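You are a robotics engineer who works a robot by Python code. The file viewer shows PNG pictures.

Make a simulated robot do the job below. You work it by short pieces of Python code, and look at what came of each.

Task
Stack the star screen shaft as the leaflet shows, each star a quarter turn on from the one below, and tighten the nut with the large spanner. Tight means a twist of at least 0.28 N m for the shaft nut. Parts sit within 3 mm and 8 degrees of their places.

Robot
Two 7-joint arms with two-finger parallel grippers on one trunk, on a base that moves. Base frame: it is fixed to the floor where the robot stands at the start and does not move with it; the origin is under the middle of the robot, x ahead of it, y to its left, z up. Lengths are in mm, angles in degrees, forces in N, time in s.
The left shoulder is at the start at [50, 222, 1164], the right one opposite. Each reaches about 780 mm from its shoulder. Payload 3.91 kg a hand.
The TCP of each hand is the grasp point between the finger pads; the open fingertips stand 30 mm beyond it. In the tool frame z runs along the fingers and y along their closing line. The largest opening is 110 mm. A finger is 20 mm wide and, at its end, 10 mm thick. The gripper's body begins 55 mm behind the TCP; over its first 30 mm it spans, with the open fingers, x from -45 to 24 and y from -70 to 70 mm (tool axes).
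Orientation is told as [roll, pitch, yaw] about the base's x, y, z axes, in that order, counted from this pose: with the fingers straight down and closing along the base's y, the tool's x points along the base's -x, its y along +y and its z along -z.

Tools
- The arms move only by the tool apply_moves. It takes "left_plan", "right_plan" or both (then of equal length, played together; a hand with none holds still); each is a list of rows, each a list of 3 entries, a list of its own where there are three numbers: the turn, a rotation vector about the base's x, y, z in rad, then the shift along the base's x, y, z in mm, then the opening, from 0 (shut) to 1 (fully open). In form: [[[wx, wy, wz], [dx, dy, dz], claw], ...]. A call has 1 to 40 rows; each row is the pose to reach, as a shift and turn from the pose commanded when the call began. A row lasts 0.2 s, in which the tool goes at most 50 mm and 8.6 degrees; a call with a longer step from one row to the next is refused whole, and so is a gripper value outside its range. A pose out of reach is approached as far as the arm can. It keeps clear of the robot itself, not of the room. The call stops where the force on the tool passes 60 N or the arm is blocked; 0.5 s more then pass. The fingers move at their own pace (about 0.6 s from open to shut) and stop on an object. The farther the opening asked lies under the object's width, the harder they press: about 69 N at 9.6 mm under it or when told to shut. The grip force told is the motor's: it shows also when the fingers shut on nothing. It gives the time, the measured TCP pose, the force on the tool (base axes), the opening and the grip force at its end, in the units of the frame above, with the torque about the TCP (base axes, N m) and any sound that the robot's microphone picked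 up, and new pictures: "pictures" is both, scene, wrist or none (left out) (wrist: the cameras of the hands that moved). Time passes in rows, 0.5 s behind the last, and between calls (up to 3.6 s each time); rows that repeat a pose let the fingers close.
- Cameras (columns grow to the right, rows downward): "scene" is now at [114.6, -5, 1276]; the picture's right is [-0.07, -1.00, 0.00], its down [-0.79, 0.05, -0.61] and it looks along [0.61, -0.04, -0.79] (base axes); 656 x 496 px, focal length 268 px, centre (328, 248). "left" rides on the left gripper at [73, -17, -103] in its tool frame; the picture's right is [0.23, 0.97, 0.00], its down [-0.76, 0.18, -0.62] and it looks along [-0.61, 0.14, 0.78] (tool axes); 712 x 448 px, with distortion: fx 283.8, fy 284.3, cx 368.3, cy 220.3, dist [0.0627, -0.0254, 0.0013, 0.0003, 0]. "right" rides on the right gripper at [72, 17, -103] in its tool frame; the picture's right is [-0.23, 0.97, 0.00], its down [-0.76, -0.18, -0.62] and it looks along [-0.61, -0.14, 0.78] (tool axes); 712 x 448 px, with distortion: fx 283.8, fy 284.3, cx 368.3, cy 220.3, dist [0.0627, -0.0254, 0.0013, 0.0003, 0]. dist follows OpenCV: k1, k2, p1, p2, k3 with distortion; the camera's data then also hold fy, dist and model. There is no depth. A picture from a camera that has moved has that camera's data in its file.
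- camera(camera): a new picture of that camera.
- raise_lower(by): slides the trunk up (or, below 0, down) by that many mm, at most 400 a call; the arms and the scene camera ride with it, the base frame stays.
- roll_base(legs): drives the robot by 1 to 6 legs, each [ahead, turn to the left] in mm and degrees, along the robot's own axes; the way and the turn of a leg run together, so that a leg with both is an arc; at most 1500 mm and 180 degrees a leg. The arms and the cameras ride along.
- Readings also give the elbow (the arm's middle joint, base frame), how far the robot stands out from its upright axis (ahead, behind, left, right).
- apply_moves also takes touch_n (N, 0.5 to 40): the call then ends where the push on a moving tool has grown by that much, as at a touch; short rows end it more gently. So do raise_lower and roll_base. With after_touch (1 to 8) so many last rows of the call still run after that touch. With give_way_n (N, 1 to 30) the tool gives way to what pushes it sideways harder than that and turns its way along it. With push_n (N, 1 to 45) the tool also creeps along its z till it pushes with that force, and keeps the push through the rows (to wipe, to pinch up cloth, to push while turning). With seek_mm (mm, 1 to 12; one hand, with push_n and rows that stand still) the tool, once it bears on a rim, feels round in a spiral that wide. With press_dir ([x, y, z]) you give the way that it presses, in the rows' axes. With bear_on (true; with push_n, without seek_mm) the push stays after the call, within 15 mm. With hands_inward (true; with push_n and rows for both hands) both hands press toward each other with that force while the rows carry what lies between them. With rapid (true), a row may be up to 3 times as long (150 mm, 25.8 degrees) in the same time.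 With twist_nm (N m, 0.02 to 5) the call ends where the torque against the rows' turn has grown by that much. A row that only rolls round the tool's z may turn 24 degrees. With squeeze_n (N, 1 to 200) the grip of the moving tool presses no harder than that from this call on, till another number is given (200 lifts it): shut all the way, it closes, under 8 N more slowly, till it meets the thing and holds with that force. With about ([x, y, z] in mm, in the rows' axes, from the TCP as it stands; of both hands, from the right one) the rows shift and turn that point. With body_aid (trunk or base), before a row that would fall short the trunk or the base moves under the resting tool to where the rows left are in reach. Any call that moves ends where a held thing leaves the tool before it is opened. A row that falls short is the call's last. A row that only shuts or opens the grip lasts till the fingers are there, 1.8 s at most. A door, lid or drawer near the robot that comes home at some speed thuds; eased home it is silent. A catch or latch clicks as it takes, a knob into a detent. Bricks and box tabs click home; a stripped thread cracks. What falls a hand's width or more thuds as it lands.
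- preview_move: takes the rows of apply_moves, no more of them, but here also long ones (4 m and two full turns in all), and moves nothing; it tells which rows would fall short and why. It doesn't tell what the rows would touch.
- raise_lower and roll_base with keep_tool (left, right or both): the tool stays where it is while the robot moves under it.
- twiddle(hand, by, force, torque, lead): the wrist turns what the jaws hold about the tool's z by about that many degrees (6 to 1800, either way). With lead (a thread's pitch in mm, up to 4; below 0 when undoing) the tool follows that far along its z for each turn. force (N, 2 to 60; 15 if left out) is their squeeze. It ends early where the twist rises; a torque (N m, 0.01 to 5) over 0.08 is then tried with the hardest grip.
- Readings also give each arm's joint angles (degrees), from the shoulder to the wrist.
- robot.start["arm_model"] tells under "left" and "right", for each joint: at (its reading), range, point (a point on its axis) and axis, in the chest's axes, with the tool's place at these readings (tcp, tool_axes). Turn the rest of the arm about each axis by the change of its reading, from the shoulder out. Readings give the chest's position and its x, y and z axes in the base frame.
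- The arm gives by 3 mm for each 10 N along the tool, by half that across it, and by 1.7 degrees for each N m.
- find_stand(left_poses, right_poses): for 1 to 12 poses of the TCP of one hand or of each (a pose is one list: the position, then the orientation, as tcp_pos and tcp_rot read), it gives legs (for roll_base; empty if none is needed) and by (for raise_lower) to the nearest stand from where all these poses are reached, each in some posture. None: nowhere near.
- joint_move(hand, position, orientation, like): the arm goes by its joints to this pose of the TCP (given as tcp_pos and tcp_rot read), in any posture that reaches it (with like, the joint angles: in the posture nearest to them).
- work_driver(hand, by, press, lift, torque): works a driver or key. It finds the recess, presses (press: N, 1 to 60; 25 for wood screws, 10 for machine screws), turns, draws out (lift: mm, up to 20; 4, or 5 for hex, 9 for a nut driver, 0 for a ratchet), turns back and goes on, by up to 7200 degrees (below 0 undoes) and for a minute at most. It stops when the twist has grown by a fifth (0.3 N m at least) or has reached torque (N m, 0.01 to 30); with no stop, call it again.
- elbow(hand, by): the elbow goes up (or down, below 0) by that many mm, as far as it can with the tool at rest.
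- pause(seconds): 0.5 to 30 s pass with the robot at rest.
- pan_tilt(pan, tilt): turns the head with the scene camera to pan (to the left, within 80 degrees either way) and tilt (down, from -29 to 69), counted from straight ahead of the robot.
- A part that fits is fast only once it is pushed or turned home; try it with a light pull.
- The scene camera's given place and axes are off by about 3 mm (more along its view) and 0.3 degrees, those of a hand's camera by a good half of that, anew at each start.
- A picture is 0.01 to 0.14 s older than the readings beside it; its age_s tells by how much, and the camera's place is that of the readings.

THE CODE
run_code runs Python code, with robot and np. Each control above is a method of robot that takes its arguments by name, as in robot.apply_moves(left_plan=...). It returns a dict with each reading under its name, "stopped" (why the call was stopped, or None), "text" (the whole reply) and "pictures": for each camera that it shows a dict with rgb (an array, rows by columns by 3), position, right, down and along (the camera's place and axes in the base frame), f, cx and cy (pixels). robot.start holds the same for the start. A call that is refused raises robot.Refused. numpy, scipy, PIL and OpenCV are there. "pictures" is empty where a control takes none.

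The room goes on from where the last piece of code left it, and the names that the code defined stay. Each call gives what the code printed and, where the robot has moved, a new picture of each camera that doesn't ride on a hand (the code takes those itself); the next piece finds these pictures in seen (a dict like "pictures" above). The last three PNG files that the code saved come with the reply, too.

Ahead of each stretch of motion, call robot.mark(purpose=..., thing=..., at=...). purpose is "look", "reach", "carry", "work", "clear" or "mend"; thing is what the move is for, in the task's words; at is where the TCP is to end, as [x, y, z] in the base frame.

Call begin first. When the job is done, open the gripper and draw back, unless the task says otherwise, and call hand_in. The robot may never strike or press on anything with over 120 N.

Request:
begin()

```text
The code runs in /workdir/runs/start0.
time: 0.0
left_tcp_pos: [428.8, 81.3, 1232.6]
left_tcp_rot: [0.0, 0.0, 0.1]
left_force: [-0.5, 0.2, -0.4]
left_torque: [-0.02, -0.01, -0.02]
left_gripper_width: 109.9
left_grasp_force: 0.0
left_joint angles: [127.5, 21.1, -94.7, 78.1, -57.1, 105.5, -119.9]
left_elbow: [278.2, 311.2, 1332.1]
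right_tcp_pos: [293.5, -276.9, 1221.3]
right_tcp_rot: [0.0, 0.0, 0.0]
right_force: [0.2, -1.1, -1.0]
right_torque: [0.0, -0.03, -0.02]
right_gripper_width: 110.0
right_grasp_force: 0.1
right_joint angles: [0.8, 129.0, 32.1, 114.4, -41.0, 97.3, -140.9]
right_elbow: [62.1, -447.0, 1358.8]
trunk travel left (down, up): [-406.0, 77.0]
robot x, y, heading: [-1.7, -1.0, -0.0]
stands out: [475.0, 293.0, 375.0, 522.0]
chest position: [-0.5, 0.8, 1163.6]
chest axes: [[1.0, 0.0, 0.0], [0.0, 1.0, 0.0], [0.0, 0.0, 1.0]]
head pan, tilt: [-3.8, 52.4]
at 0 s; pictures: scene
```

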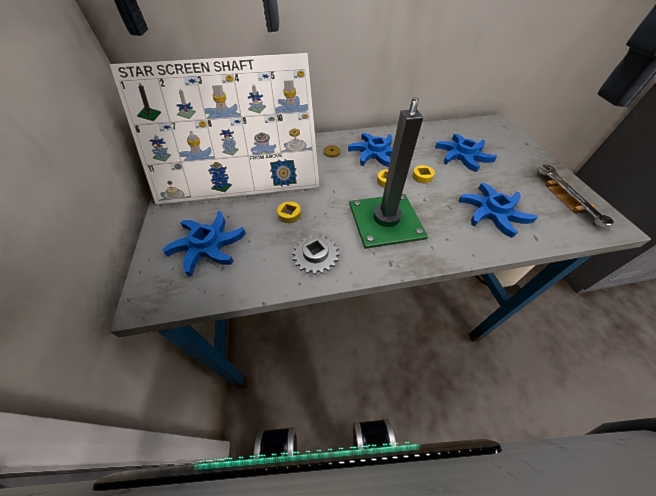

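```python
from PIL import Image
import cv2
s=robot.start
print(s.keys())
print({k:(v if k!='rgb' else v.shape) for k,v in s['pictures']['scene'].items()})
print(s['arm_model'])
def save(img,name,box=None,k=1):
    if box is not None:
        img=img[box[1]:box[3],box[0]:box[2]]
    if k!=1: img=cv2.resize(img,None,fx=k,fy=k,interpolation=cv2.INTER_CUBIC)
    Image.fromarray(img).save(name)
sc0=s['pictures']['scene']
save(sc0['rgb'],'leaf.png',(100,45,330,215),6)
L0=robot.camera(camera='left')['pictures']['left']
R0=robot.camera(camera='right')['pictures']['right']
save(L0['rgb'],'l.png',k=2);save(R0['rgb'],'r.png',k=2)
print({k:(v if k!='rgb' else v.shape) for k,v in L0.items()})
```

```text
dict_keys(['stopped', 'text', 'time', 'left_tcp_pos', 'left_tcp_rot', 'left_force', 'left_torque', 'left_gripper_width', 'left_grasp_force', 'left_joint angles', 'left_elbow', 'right_tcp_pos', 'right_tcp_rot', 'right_force', 'right_torque', 'right_gripper_width', 'right_grasp_force', 'right_joint angles', 'right_elbow', 'trunk travel left (down, up)', 'robot x, y, heading', 'stands out', 'chest position', 'chest axes', 'head pan, tilt', 'pictures', 'arm_model'])
{'position': array([ 114.6,   -5. , 1276. ]), 'right': array([-0.0657, -0.9978,  0.    ]), 'down': array([-0.7903,  0.0521, -0.6105]), 'along': array([ 0.6092, -0.0401, -0.792 ]), 'f': 268.5, 'cx': 328.0, 'cy': 248.0, 'age_s': 0.029, 'rgb': (496, 656, 3)}
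{'left': {'at': [127.46, 21.13, -94.72, 78.06, -57.13, 105.46, -119.86], 'range': [[-66.0, 170.0], [-23.0, 147.0], [-147.0, 147.0], [2.0, 144.0], [-164.0, 164.0], [-115.0, 115.0], [-172.0, 172.0]], 'point': [[50.0, 157.8, 0.0], [50.0, 222.2, 0.0], [116.1, 254.4, 50.7], [277.0, 310.9, 171.9], [334.5, 244.8, 207.0], [428.7, 81.3, 259.4], [428.7, 81.3, 204.4]], 'axis': [[0.0, -1.0, 0.0], [-0.6083, 0.0, 0.7937], [-0.7404, -0.3604, -0.5674], [0.5827, 0.0767, -0.8091], [-0.481, 0.835, -0.2673], [0.8665, 0.4993, 0.0005], [-0.0008, 0.0004, 1.0]], 'slides': [False, False, False, False, False, False, False], 'tcp': [428.8, 81.2, 69.4], 'tool_axes': [[-1.0, -0.0016, -0.0008], [-0.0016, 1.0, -0.0004], [0.0008, -0.0004, -1.0]]}, 'right': {'at': [0.83, 129.02, 32.08, 114.43, -40.98, 97.26, -140.88], 'range': [[-66.0, 170.0], [-23.0, 147.0], [-147.0, 147.0], [2.0, 144.0], [-164.0, 164.0], [-115.0, 115.0], [-172.0, 172.0]], 'point': [[50.0, -157.8, 0.0], [50.0, -222.2, 0.0], [49.2, -291.6, 56.2], [64.1, -446.8, 195.9], [141.8, -400.5, 222.5], [292.6, -277.9, 247.2], [292.6, -277.9, 192.2]], 'axis': [[0.0, -1.0, 0.0], [-0.9999, 0.0, -0.0145], [-0.0091, -0.7769, 0.6296], [-0.5406, 0.5335, 0.6505], [0.7697, 0.6258, 0.1264], [-0.6309, 0.7759, -0.0001], [0.0001, 0.0, -1.0]], 'slides': [False, False, False, False, False, False, False], 'tcp': [292.6, -277.9, 57.2], 'tool_axes': [[-1.0, 0.0, -0.0001], [0.0, 1.0, 0.0], [0.0001, 0.0, -1.0]]}}
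{'position': array([ 354.9,   64.6, 1335.8]), 'right': array([-2.287e-01,  9.735e-01,  4.000e-04]), 'down': array([0.7611, 0.1785, 0.6236]), 'along': array([ 0.607 ,  0.1429, -0.7818]), 'f': 283.8, 'cx': 368.3, 'cy': 220.3, 'fy': 284.3, 'dist': array([ 0.0627, -0.0254,  0.0013,  0.0003,  0.    ]), 'model': 'radial', 'age_s': 0.031, 'rgb': (448, 712, 3)}
at 0 s; pictures: leaf.png, l.png, r.png
```

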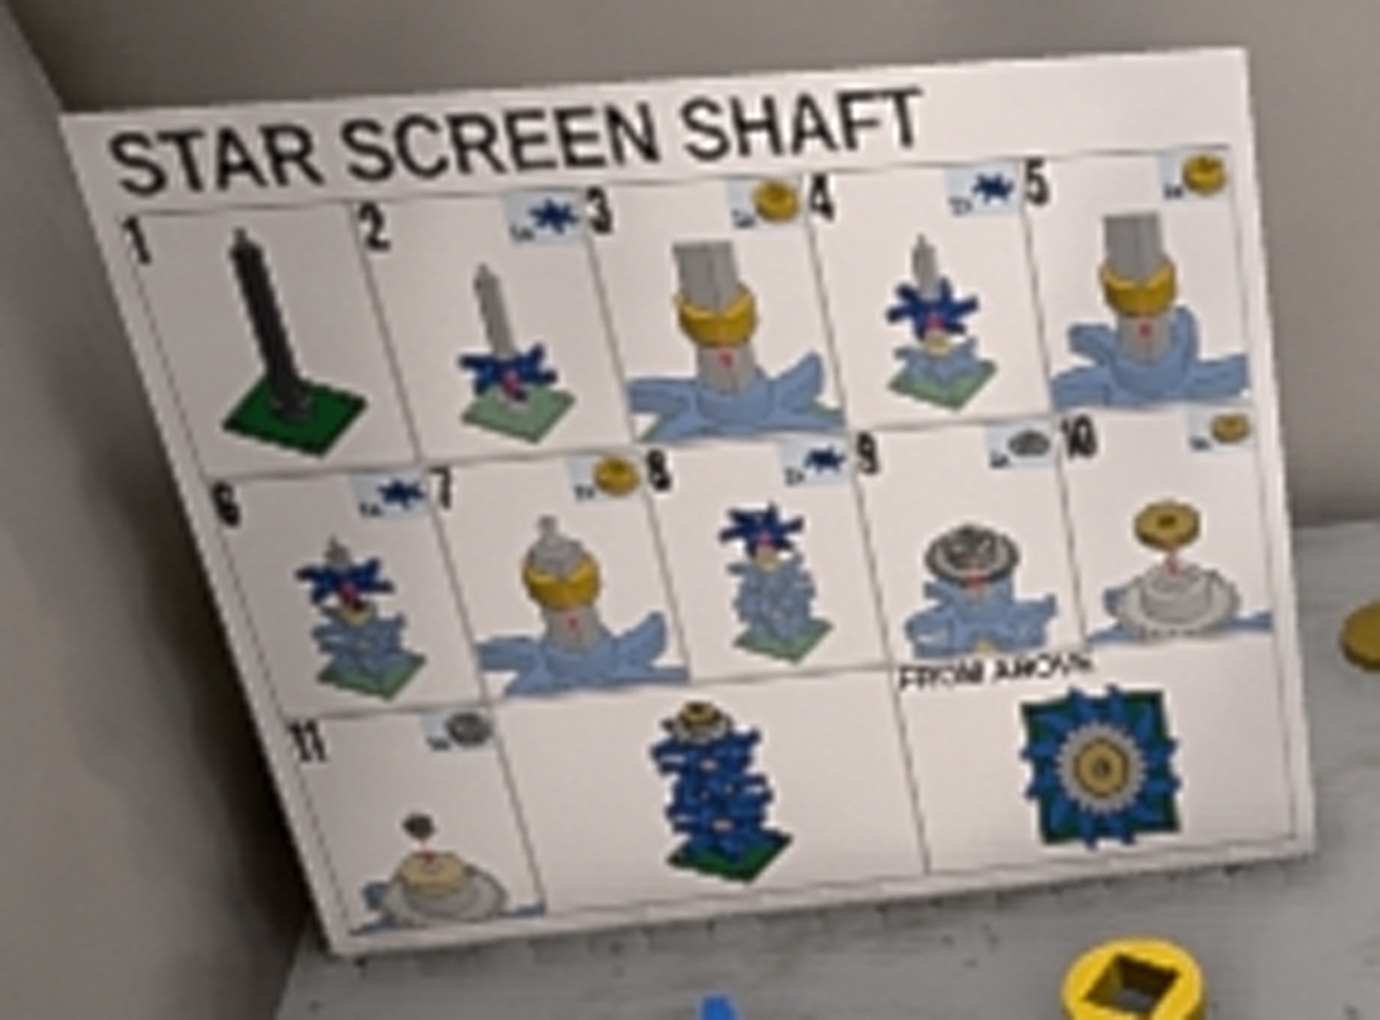

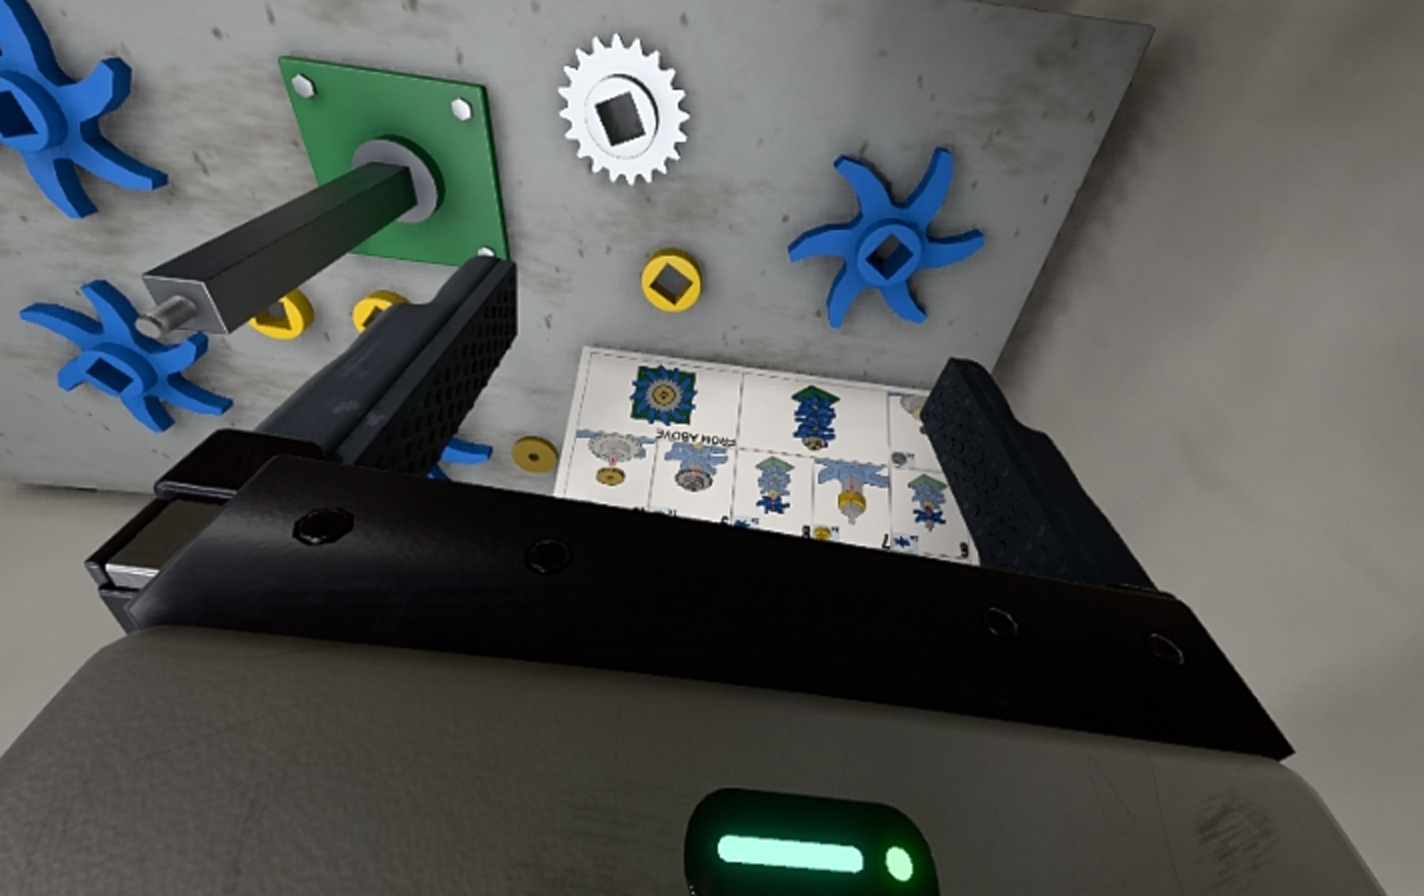

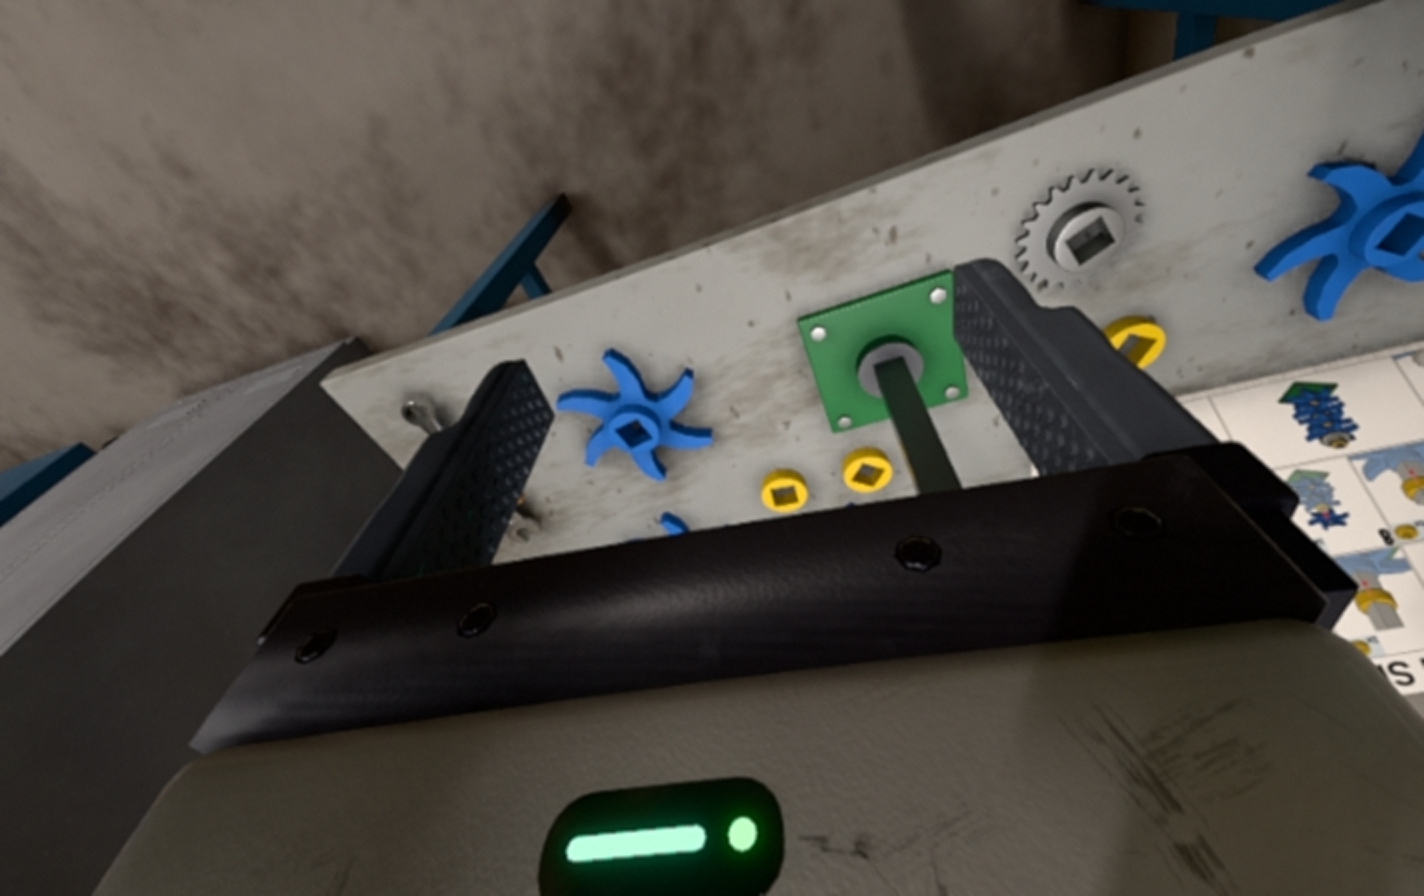

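```python
save(sc0['rgb'],'a.png',(310,85,550,265),6)
save(sc0['rgb'],'b.png',(510,140,656,260),8)
save(L0['rgb'][::-1,::-1].copy(),'c.png',(712-500,448-290,712-240,448-160),6)
```

```text
at 0 s; pictures: a.png, b.png, c.png
```

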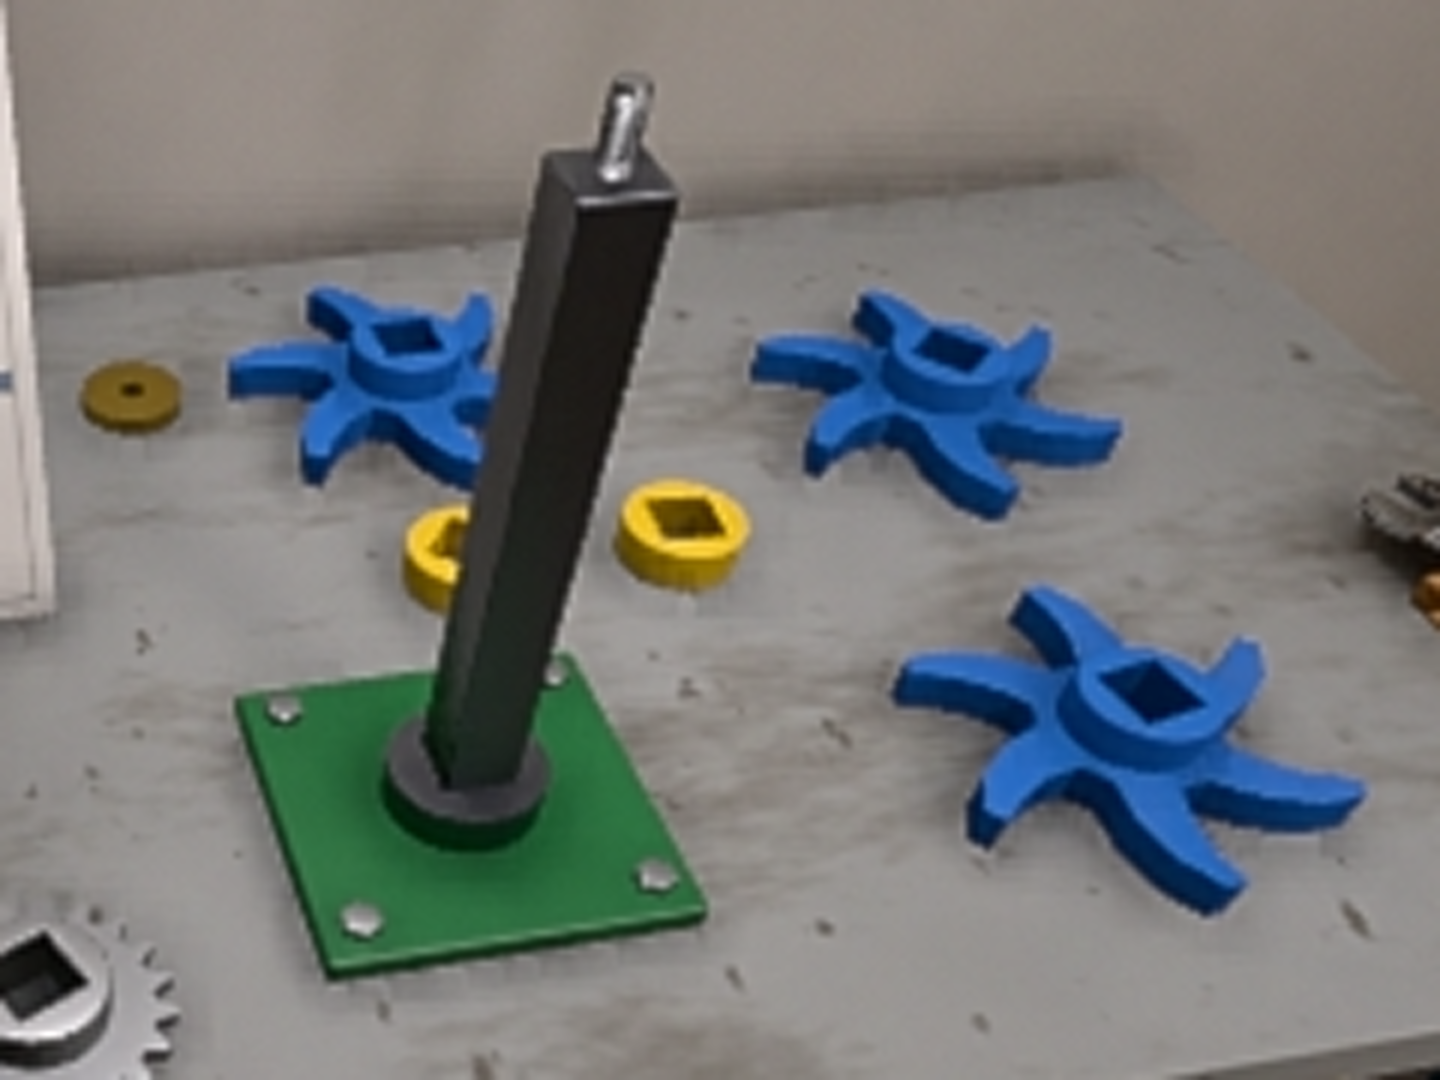

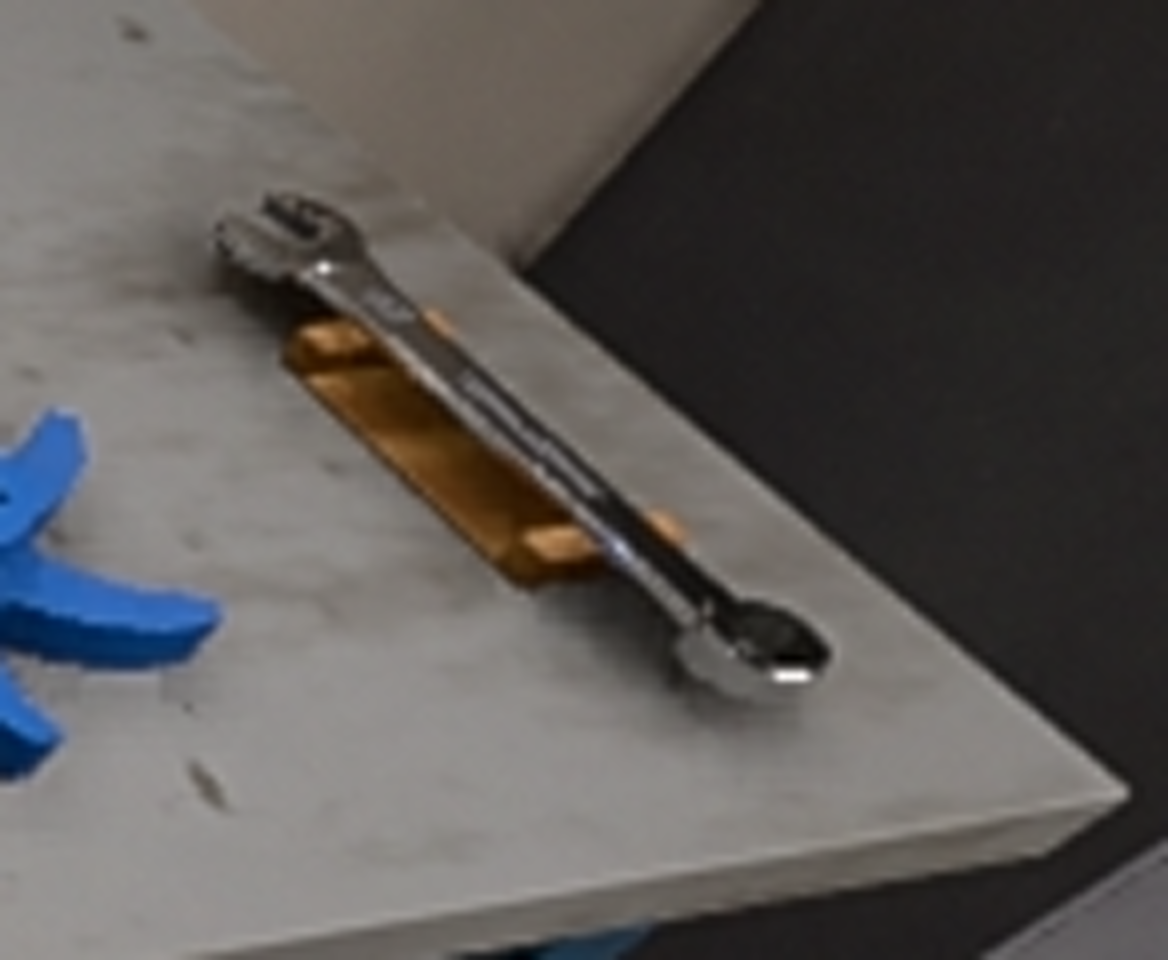

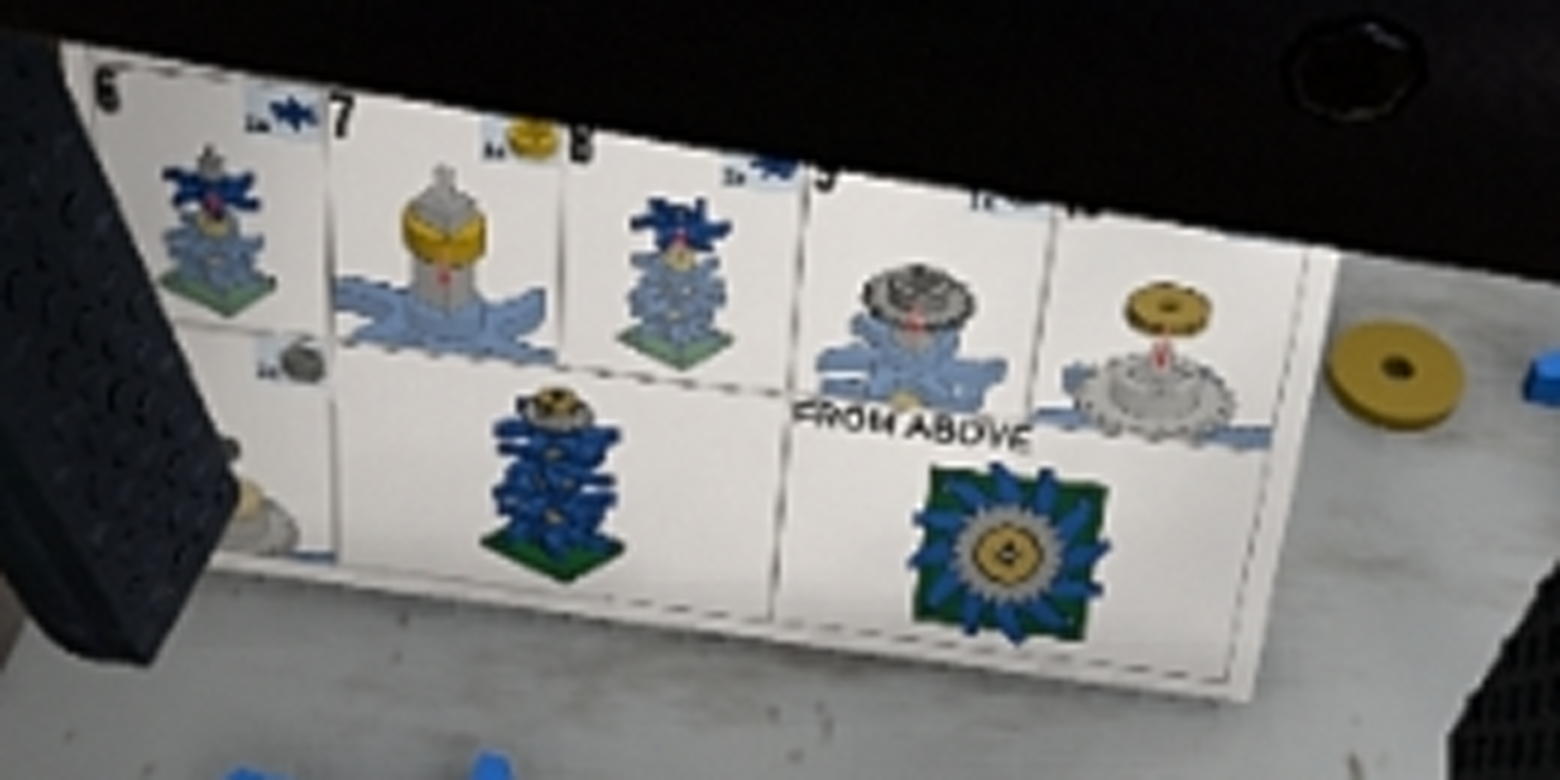

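```python
save(L0['rgb'],'a.png',(0,0,300,250),5)
save(R0['rgb'],'b.png',(260,110,560,280),5)
save(sc0['rgb'],'c.png',(150,180,390,300),6)
```

```text
at 0 s; pictures: a.png, b.png, c.png
```

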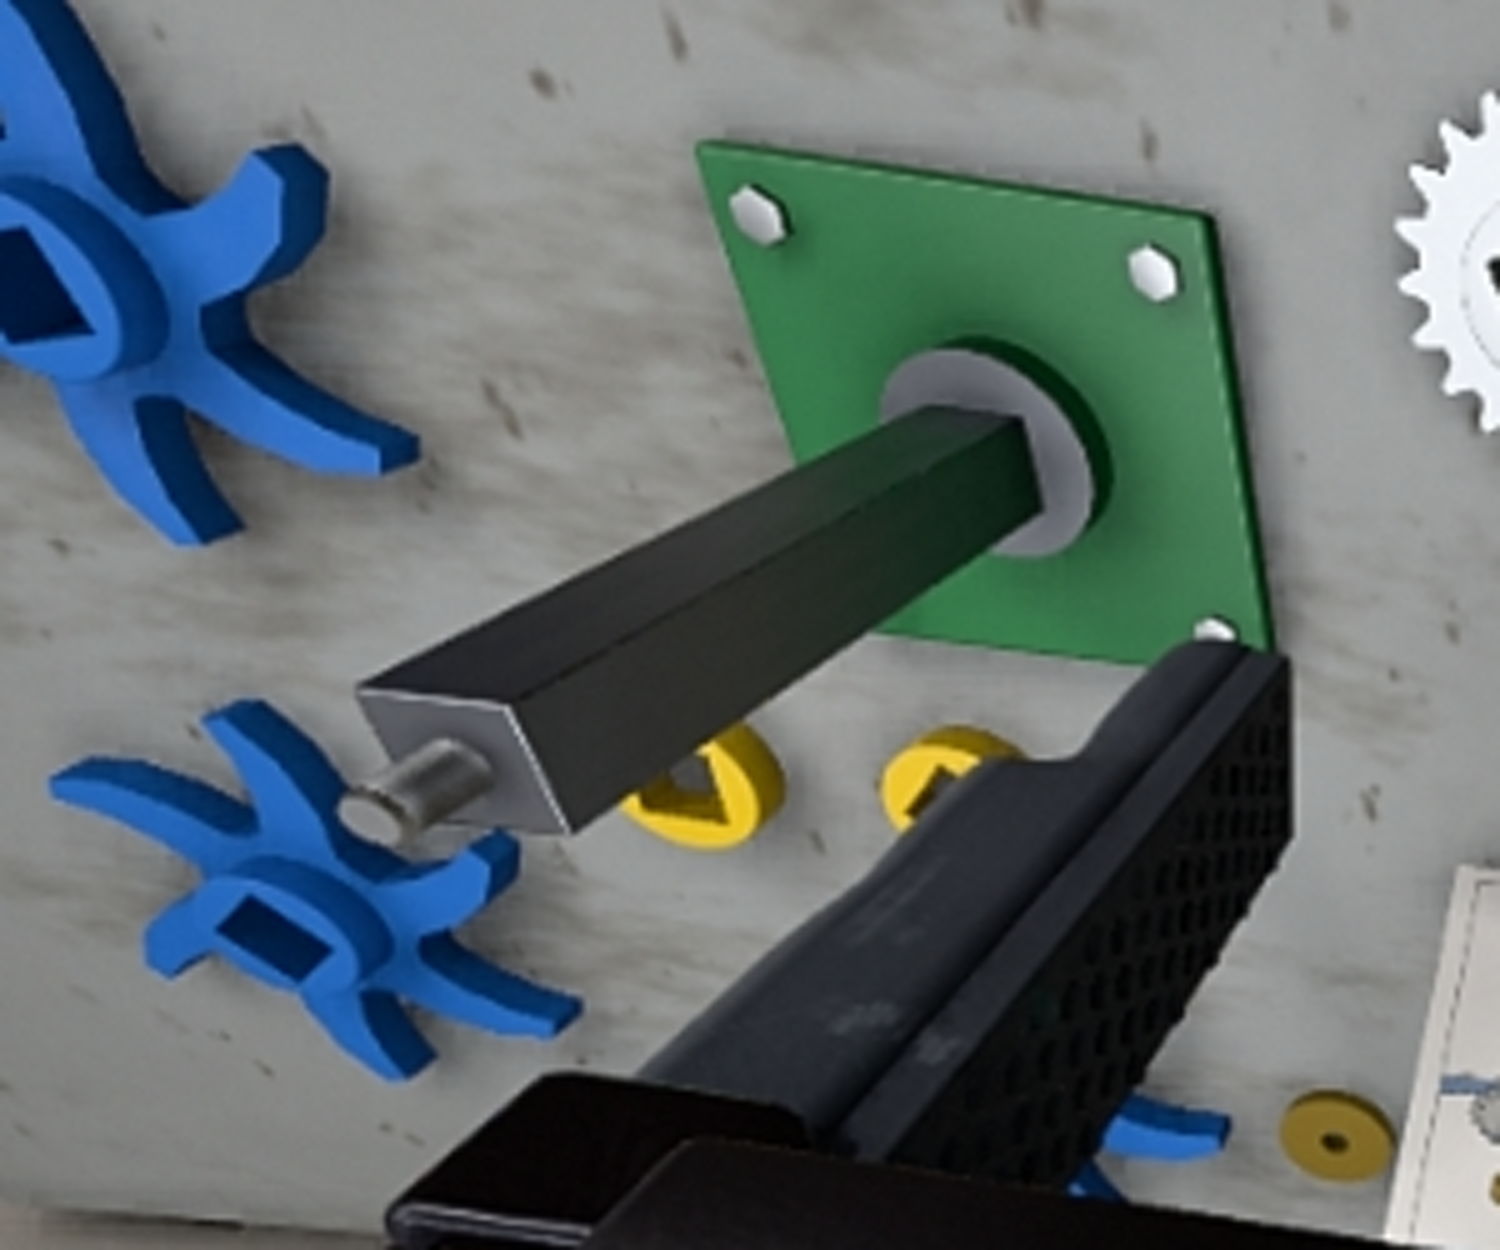

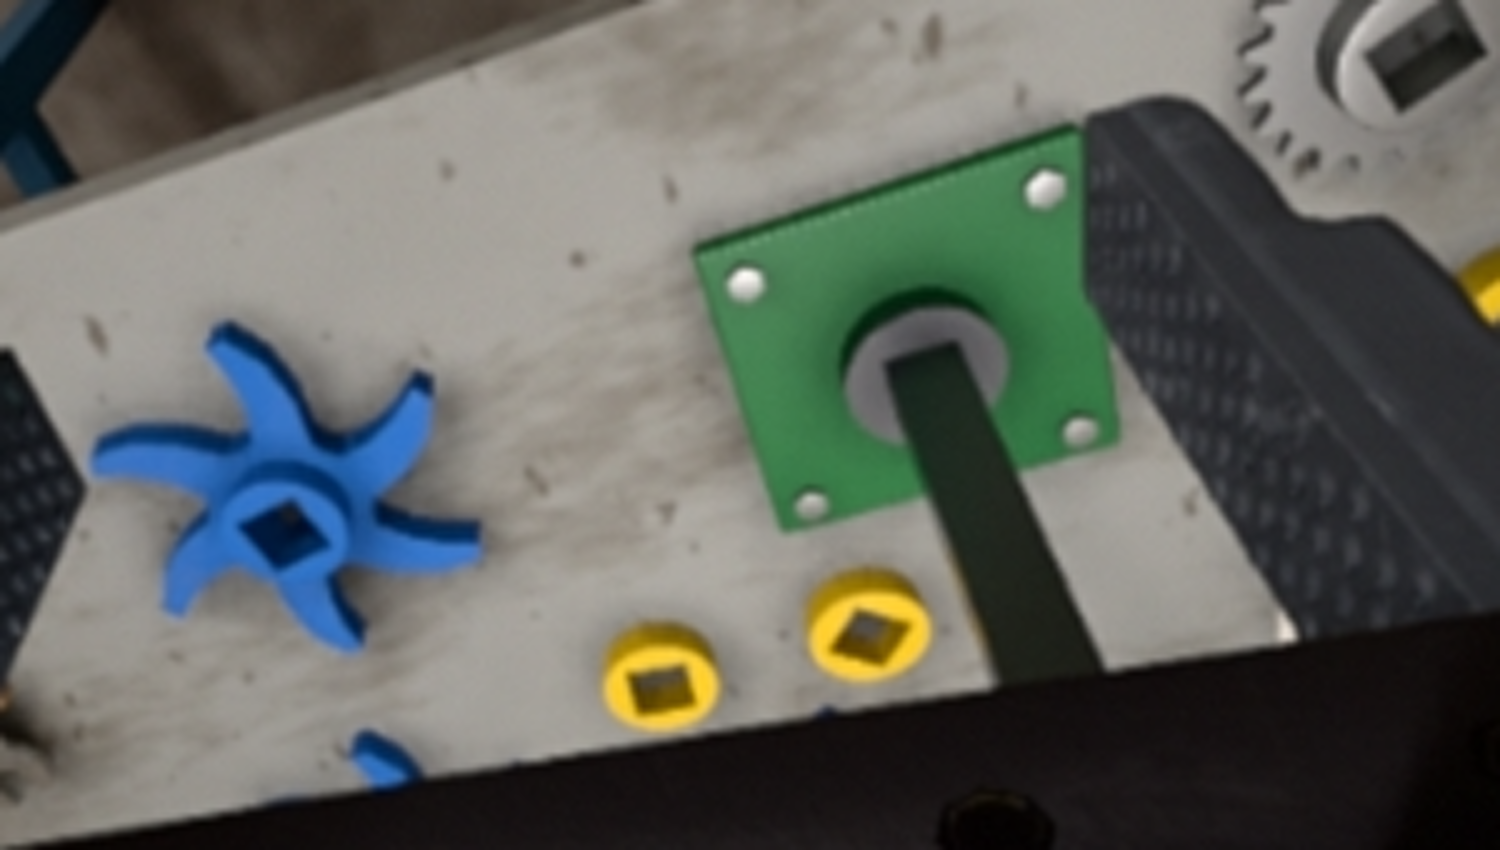

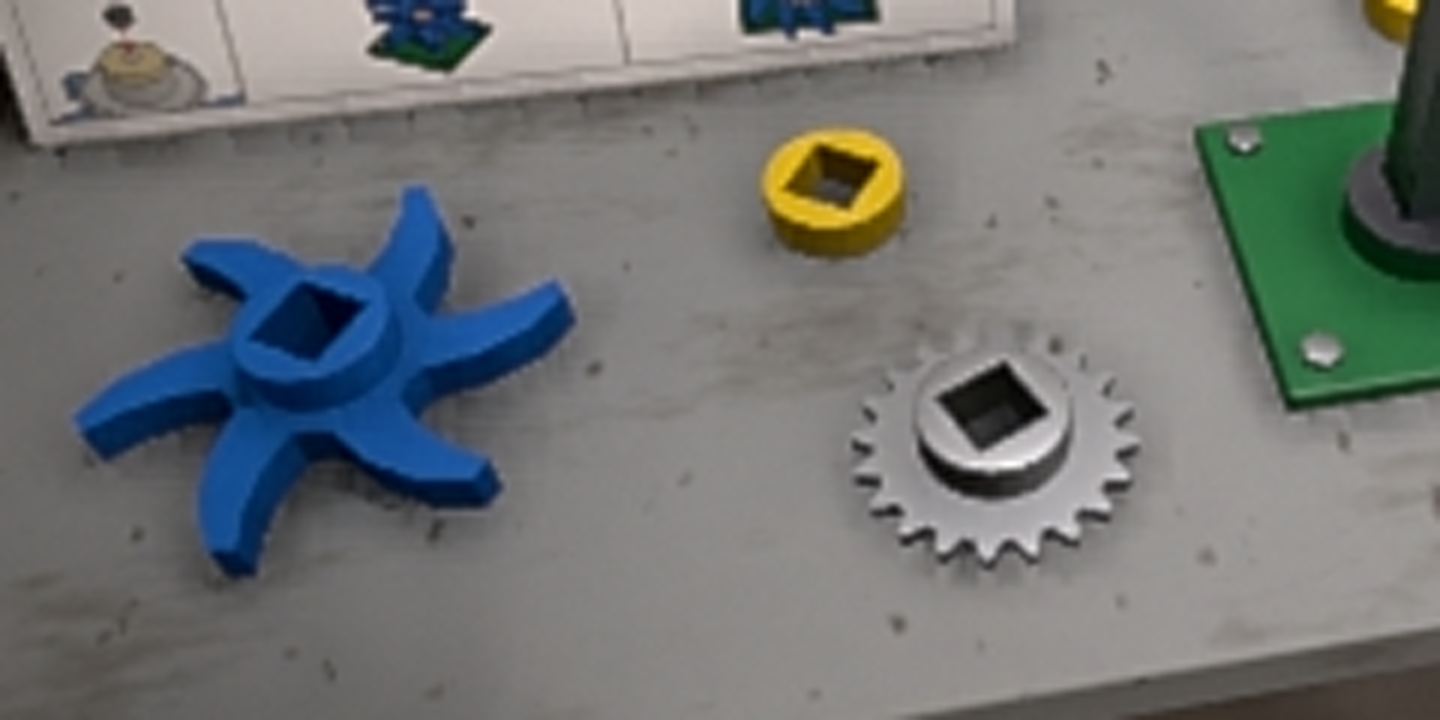

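```python
from scipy.spatial.transform import Rotation as Rot
from scipy.optimize import least_squares
np.set_printoptions(precision=2,suppress=True,linewidth=160)
def camR(c):
    M=np.array([c['right'],c['down'],c['along']],float).T
    U,_,V=np.linalg.svd(M); return U@V
def KD(c):
    K=np.array([[c['f'],0,c['cx']],[0,c.get('fy',c['f']),c['cy']],[0,0,1.]])
    return K,np.array(c.get('dist',np.zeros(5)),float)
def ray(c,uv):
    K,D=KD(c)
    p=cv2.undistortPointsIter(np.array(uv,float).reshape(-1,1,2),K,D,None,None,(3,50,1e-9)).reshape(-1,2)
    d=np.c_[p,np.ones(len(p))]@camR(c).T
    d/=np.linalg.norm(d,axis=1)[:,None]
    return d
def proj(c,P):
    P=np.array(P,float).reshape(-1,3)
    K,D=KD(c)
    q=(P-np.array(c['position']))@camR(c)
    x=q[:,0]/q[:,2];y=q[:,1]/q[:,2];r2=x*x+y*y
    f=1+D[0]*r2+D[1]*r2**2+D[4]*r2**3
    xd=x*f+2*D[2]*x*y+D[3]*(r2+2*x*x); yd=y*f+D[2]*(r2+2*y*y)+2*D[3]*x*y
    return np.c_[K[0,0]*xd+K[0,2],K[1,1]*yd+K[1,2]]
def onz(c,uv,z):
    d=ray(c,uv);o=np.array(c['position'])
    return o+d*((z-o[2])/d[:,2])[:,None]
def tri(obs):
    A=np.zeros((3,3));b=np.zeros(3)
    for c,uv in obs:
        d=ray(c,uv)[0];M=np.eye(3)-np.outer(d,d);A+=M;b+=M@np.array(c['position'])
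    P=np.linalg.solve(A,b)
    return P,[np.round(proj(c,P)[0]-np.array(uv),1).tolist() for c,uv in obs]
def px(p,box,k): return (np.array(p,float)+.5)/k-.5+np.array(box[:2])
S=lambda p:(sc0,px(p,(310,85),6)); Lf=lambda p:(L0,px(p,(0,0),5)); Rf=lambda p:(R0,px(p,(260,110),5)); S2=lambda p:(sc0,px(p,(150,180),6))
print('bolt near right',tri([S((657,874)),Lf((757,214)),Rf((745,285))]))
print('bolt near left',tri([S((362,917)),Lf((1153,273)),Rf((1045,189))]))
print('bolt far left',tri([S((283,708)),Rf((1080,432))]))
print('plate near right',tri([S((706,909)),Lf((698,149)),Rf((696,256))]))
print('plate near left',tri([S((330,968)),Lf((1200,220))]))
print('shaft top near right',tri([S((679,194)),Lf((358,691))]))
print('shaft top near left',tri([S((580,202)),Lf((507,707))]))
print('shaft top far left',tri([S((545,155)),Lf((570,833))]))
print('stud top',tri([S((632,82)),Lf((370,819))]))
print('shaft bottom near left',tri([S((452,790)),Lf((1021,418)),Rf((958,343))]))
print('shaft bottom near right',tri([S((517,783)),Lf((932,405)),Rf((886,364))]))
print('washer',tri([S((132,389)),Lf((1334,1141))]))
print('spacer2',tri([S((685,517)),Rf((661,689))]))
print('star near right',tri([S((1152,691)),Rf((285,534))]))
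print('star far right',tri([S((952,349)),Lf((273,938))]))
print('sprocket',tri([S2((992,406)),(L0,px((620,119),(0,0),2)),(R0,px((1090,241),(0,0),2))]))
print('spacer1',tri([S2((833,177)),(L0,px((671,284),(0,0),2))]))
print('star left',tri([S2((307,321)),(L0,px((888,257),(0,0),2))]))
print('spot',tri([S((825,927)),Lf((541,81)),Rf((577,259))]))
print('spot',tri([S((735,976)),Lf((677,38)),Rf((671,187))]))
```

```text
bolt near right (array([ 498.56, -240.72,  819.61]), [[2.1, 1.3], [0.6, 2.7], [1.9, -0.3]])
bolt near left (array([ 485.76, -126.44,  818.73]), [[1.9, 1.3], [0.4, 2.3], [2.0, -0.2]])
bolt far left (array([ 612.04, -111.83,  806.96]), [[0.5, 1.0], [0.8, 1.0]])
plate near right (array([ 486.01, -257.72,  812.73]), [[2.1, 1.3], [0.7, 2.4], [1.8, -0.0]])
plate near left (array([ 462.85, -107.91,  824.94]), [[0.8, -0.4], [1.3, -0.0]])
shaft top near right (array([ 530.1 , -184.55, 1065.82]), [[0.8, -0.7], [2.0, -0.2]])
shaft top near left (array([ 526.41, -157.17, 1066.68]), [[1.0, -0.8], [2.4, -0.3]])
shaft top far left (array([ 553.6 , -154.3 , 1066.14]), [[1.0, -0.8], [2.3, -0.4]])
stud top (array([ 541.02, -168.78, 1090.13]), [[1.0, -0.9], [2.6, -0.4]])
shaft bottom near left (array([ 533.73, -165.01,  834.82]), [[1.1, 0.9], [-0.1, 1.9], [1.3, -0.5]])
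shaft bottom near right (array([ 537.77, -192.28,  832.72]), [[1.5, 0.9], [0.2, 2.3], [1.5, -0.7]])
washer (array([820.01, -64.21, 831.49]), [[0.8, -0.4], [1.2, -0.3]])
spacer2 (array([ 720.73, -314.65,  811.68]), [[0.7, 1.4], [1.0, 1.4]])
star near right (array([ 569.65, -456.06,  833.05]), [[1.0, 1.4], [1.2, 1.5]])
star far right (array([ 778.7 , -442.49,  861.98]), [[0.4, -0.3], [0.9, -0.2]])
sprocket (array([460.52,  -3.82, 827.73]), [[1.7, 0.9], [0.4, 1.9], [2.0, -0.6]])
spacer1 (array([578.65,  56.19, 831.54]), [[0.7, -0.2], [0.9, -0.1]])
star left (array([506.32, 238.64, 842.36]), [[1.1, -0.2], [1.3, -0.1]])
spot (array([ 480.46, -304.15,  804.81]), [[2.1, 1.4], [0.5, 2.5], [1.8, -0.0]])
spot (array([ 459.69, -262.59,  804.5 ]), [[1.9, 1.5], [0.2, 2.3], [1.8, 0.2]])
at 0 s; pictures: none, as the robot has not moved
```

```python
def rect(c,z,x0,x1,y0,y1,s=1.0,img=None):
    # picture up = +x, picture left = +y
    xs=x1-(np.arange(int((x1-x0)*s))+.5)/s; ys=y1-(np.arange(int((y1-y0)*s))+.5)/s
    X,Y=np.meshgrid(xs,ys,indexing='ij')
    P=np.c_[X.ravel(),Y.ravel(),np.full(X.size,z)]
    uv=proj(c,P)
    q=(P-np.array(c['position']))@camR(c)
    bad=(q[:,2]<=0)|(np.hypot(q[:,0],q[:,1])>1.75*q[:,2])
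    uv[bad]=-100
    uv=uv.reshape(X.shape+(2,)).astype(np.float32)
    return cv2.remap(c['rgb'] if img is None else img,uv[...,0],uv[...,1],cv2.INTER_CUBIC)
def grid(im,x1,y1,s,step=100):
    im=im.copy();H,W=im.shape[:2]
    for x in np.arange(np.floor(x1/step)*step,x1-H/s,-step):
        r=int((x1-x)*s);cv2.line(im,(0,r),(W,r),(255,0,0),1);cv2.putText(im,'%d'%x,(2,r-2),0,.45,(255,255,0),1)
    for y in np.arange(np.floor(y1/step)*step,y1-W/s,-step):
        r=int((y1-y)*s);cv2.line(im,(r,0),(r,H),(255,0,0),1);cv2.putText(im,'%d'%y,(r+2,12),0,.45,(255,255,0),1)
    return im
def avgpic(name,n=6):
    ps=[robot.camera(camera=name)['pictures'][name] for i in range(n)]
    c=dict(ps[-1]);c['rgb']=np.clip(np.mean([p['rgb'].astype(float) for p in ps],0)+.5,0,255).astype(np.uint8)
    c['name']=name
    return c,ps
c,ps=avgpic('scene',3)
print([p['position'] for p in ps],np.abs(ps[0]['rgb'].astype(int)-ps[1]['rgb']).mean())
print(robot.camera(camera='scene')['text'])
for n,c in (('a',sc0),('b',L0),('c',R0)):
    save(grid(rect(c,808,250,1050,-950,500),1050,500,1),n+'.png')
```

```text
[array([ 114.6,   -5. , 1276. ]), array([ 114.6,   -5. , 1276. ]), array([ 114.6,   -5. , 1276. ])] 0.7974784044715447
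taken
at 0 s; pictures: a.png, b.png, c.png
```

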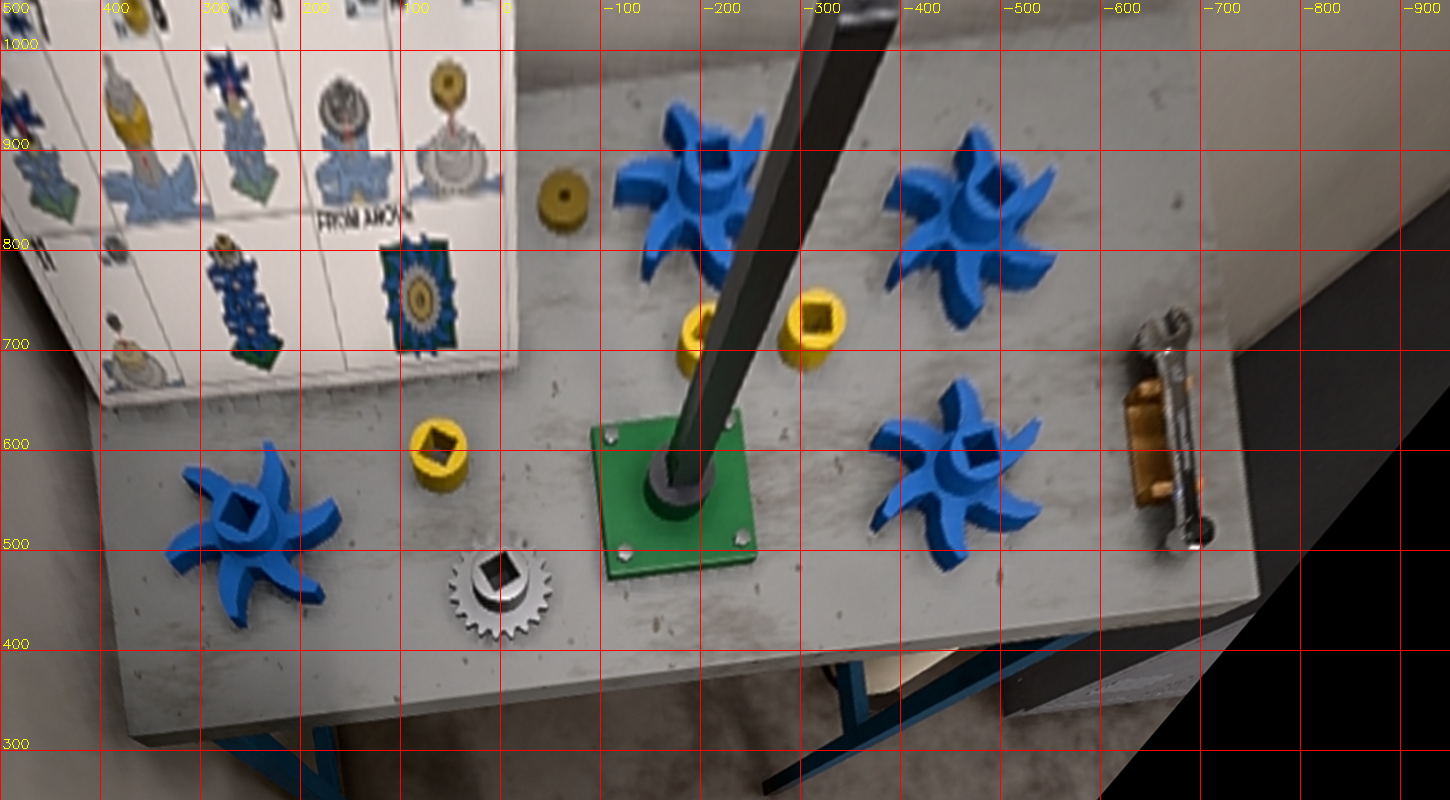

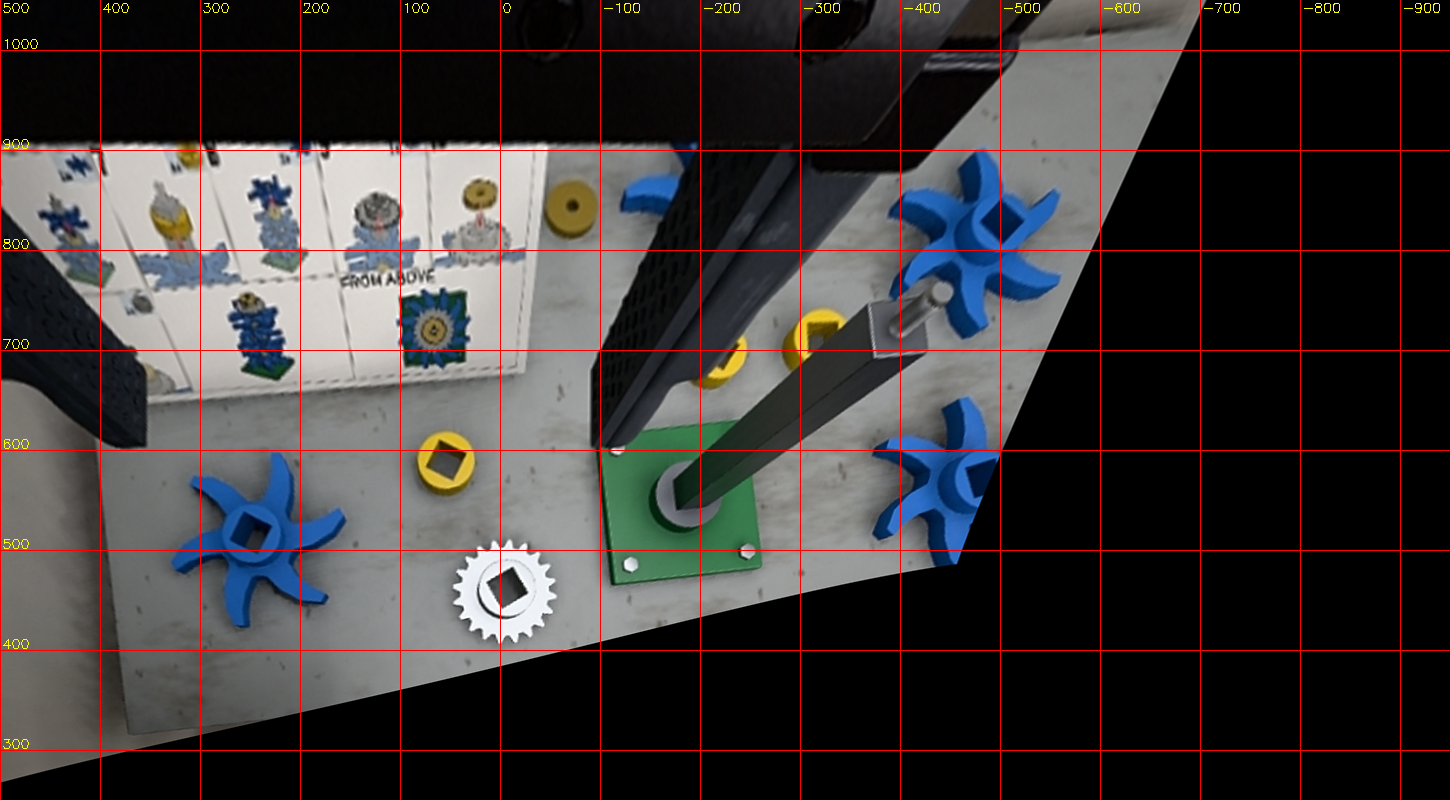

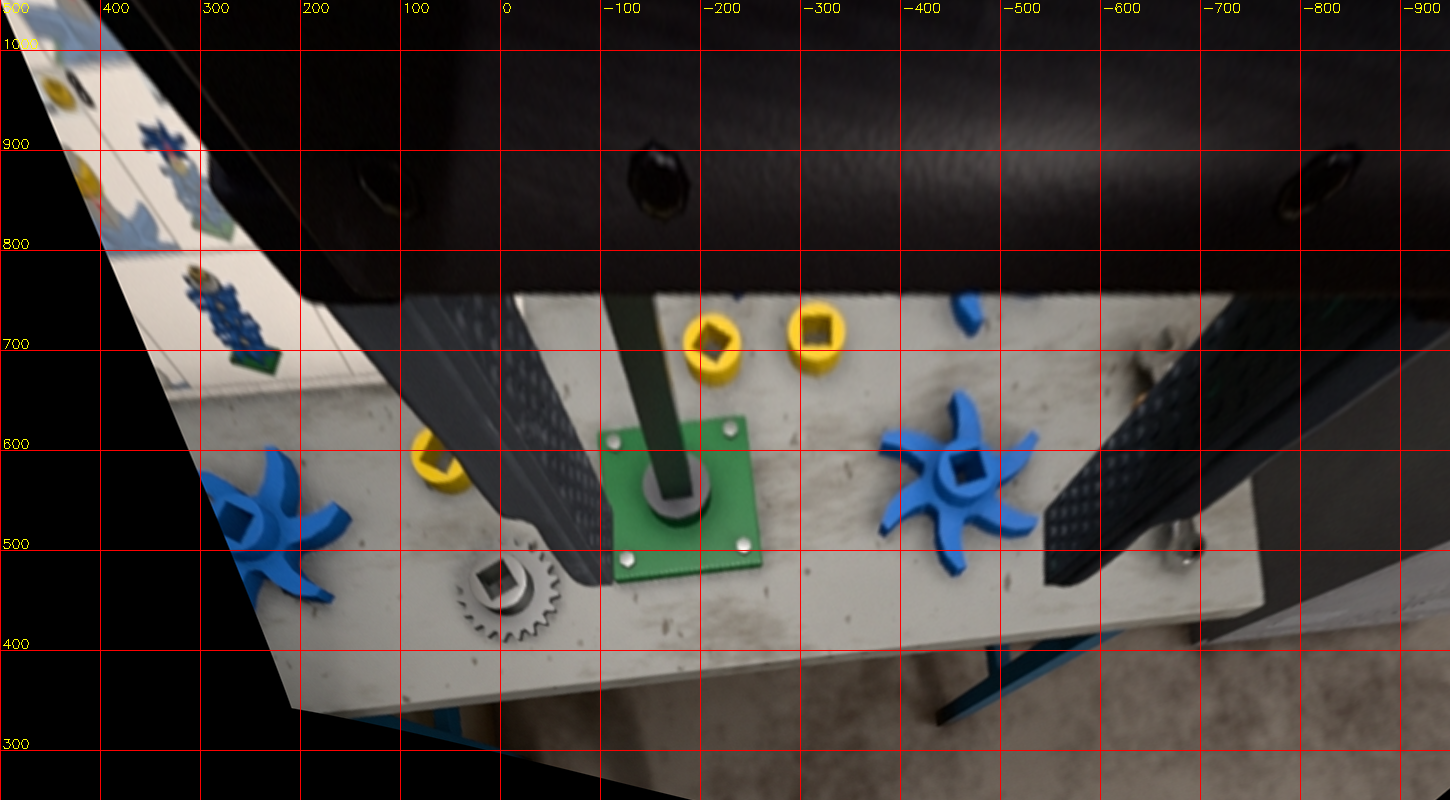

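```python
sc0,_=avgpic('scene',6);L0,_=avgpic('left',6);R0,_=avgpic('right',6)
g=lambda im:(255*(im/255.)**.6).astype(np.uint8)
save(g(sc0['rgb']),'a.png',k=2.3)
save(grid(g(rect(sc0,0,-200,1400,-1600,1000,.55)),1400,1000,.55,200),'b.png')
```

```text
at 0 s; pictures: a.png, b.png
```

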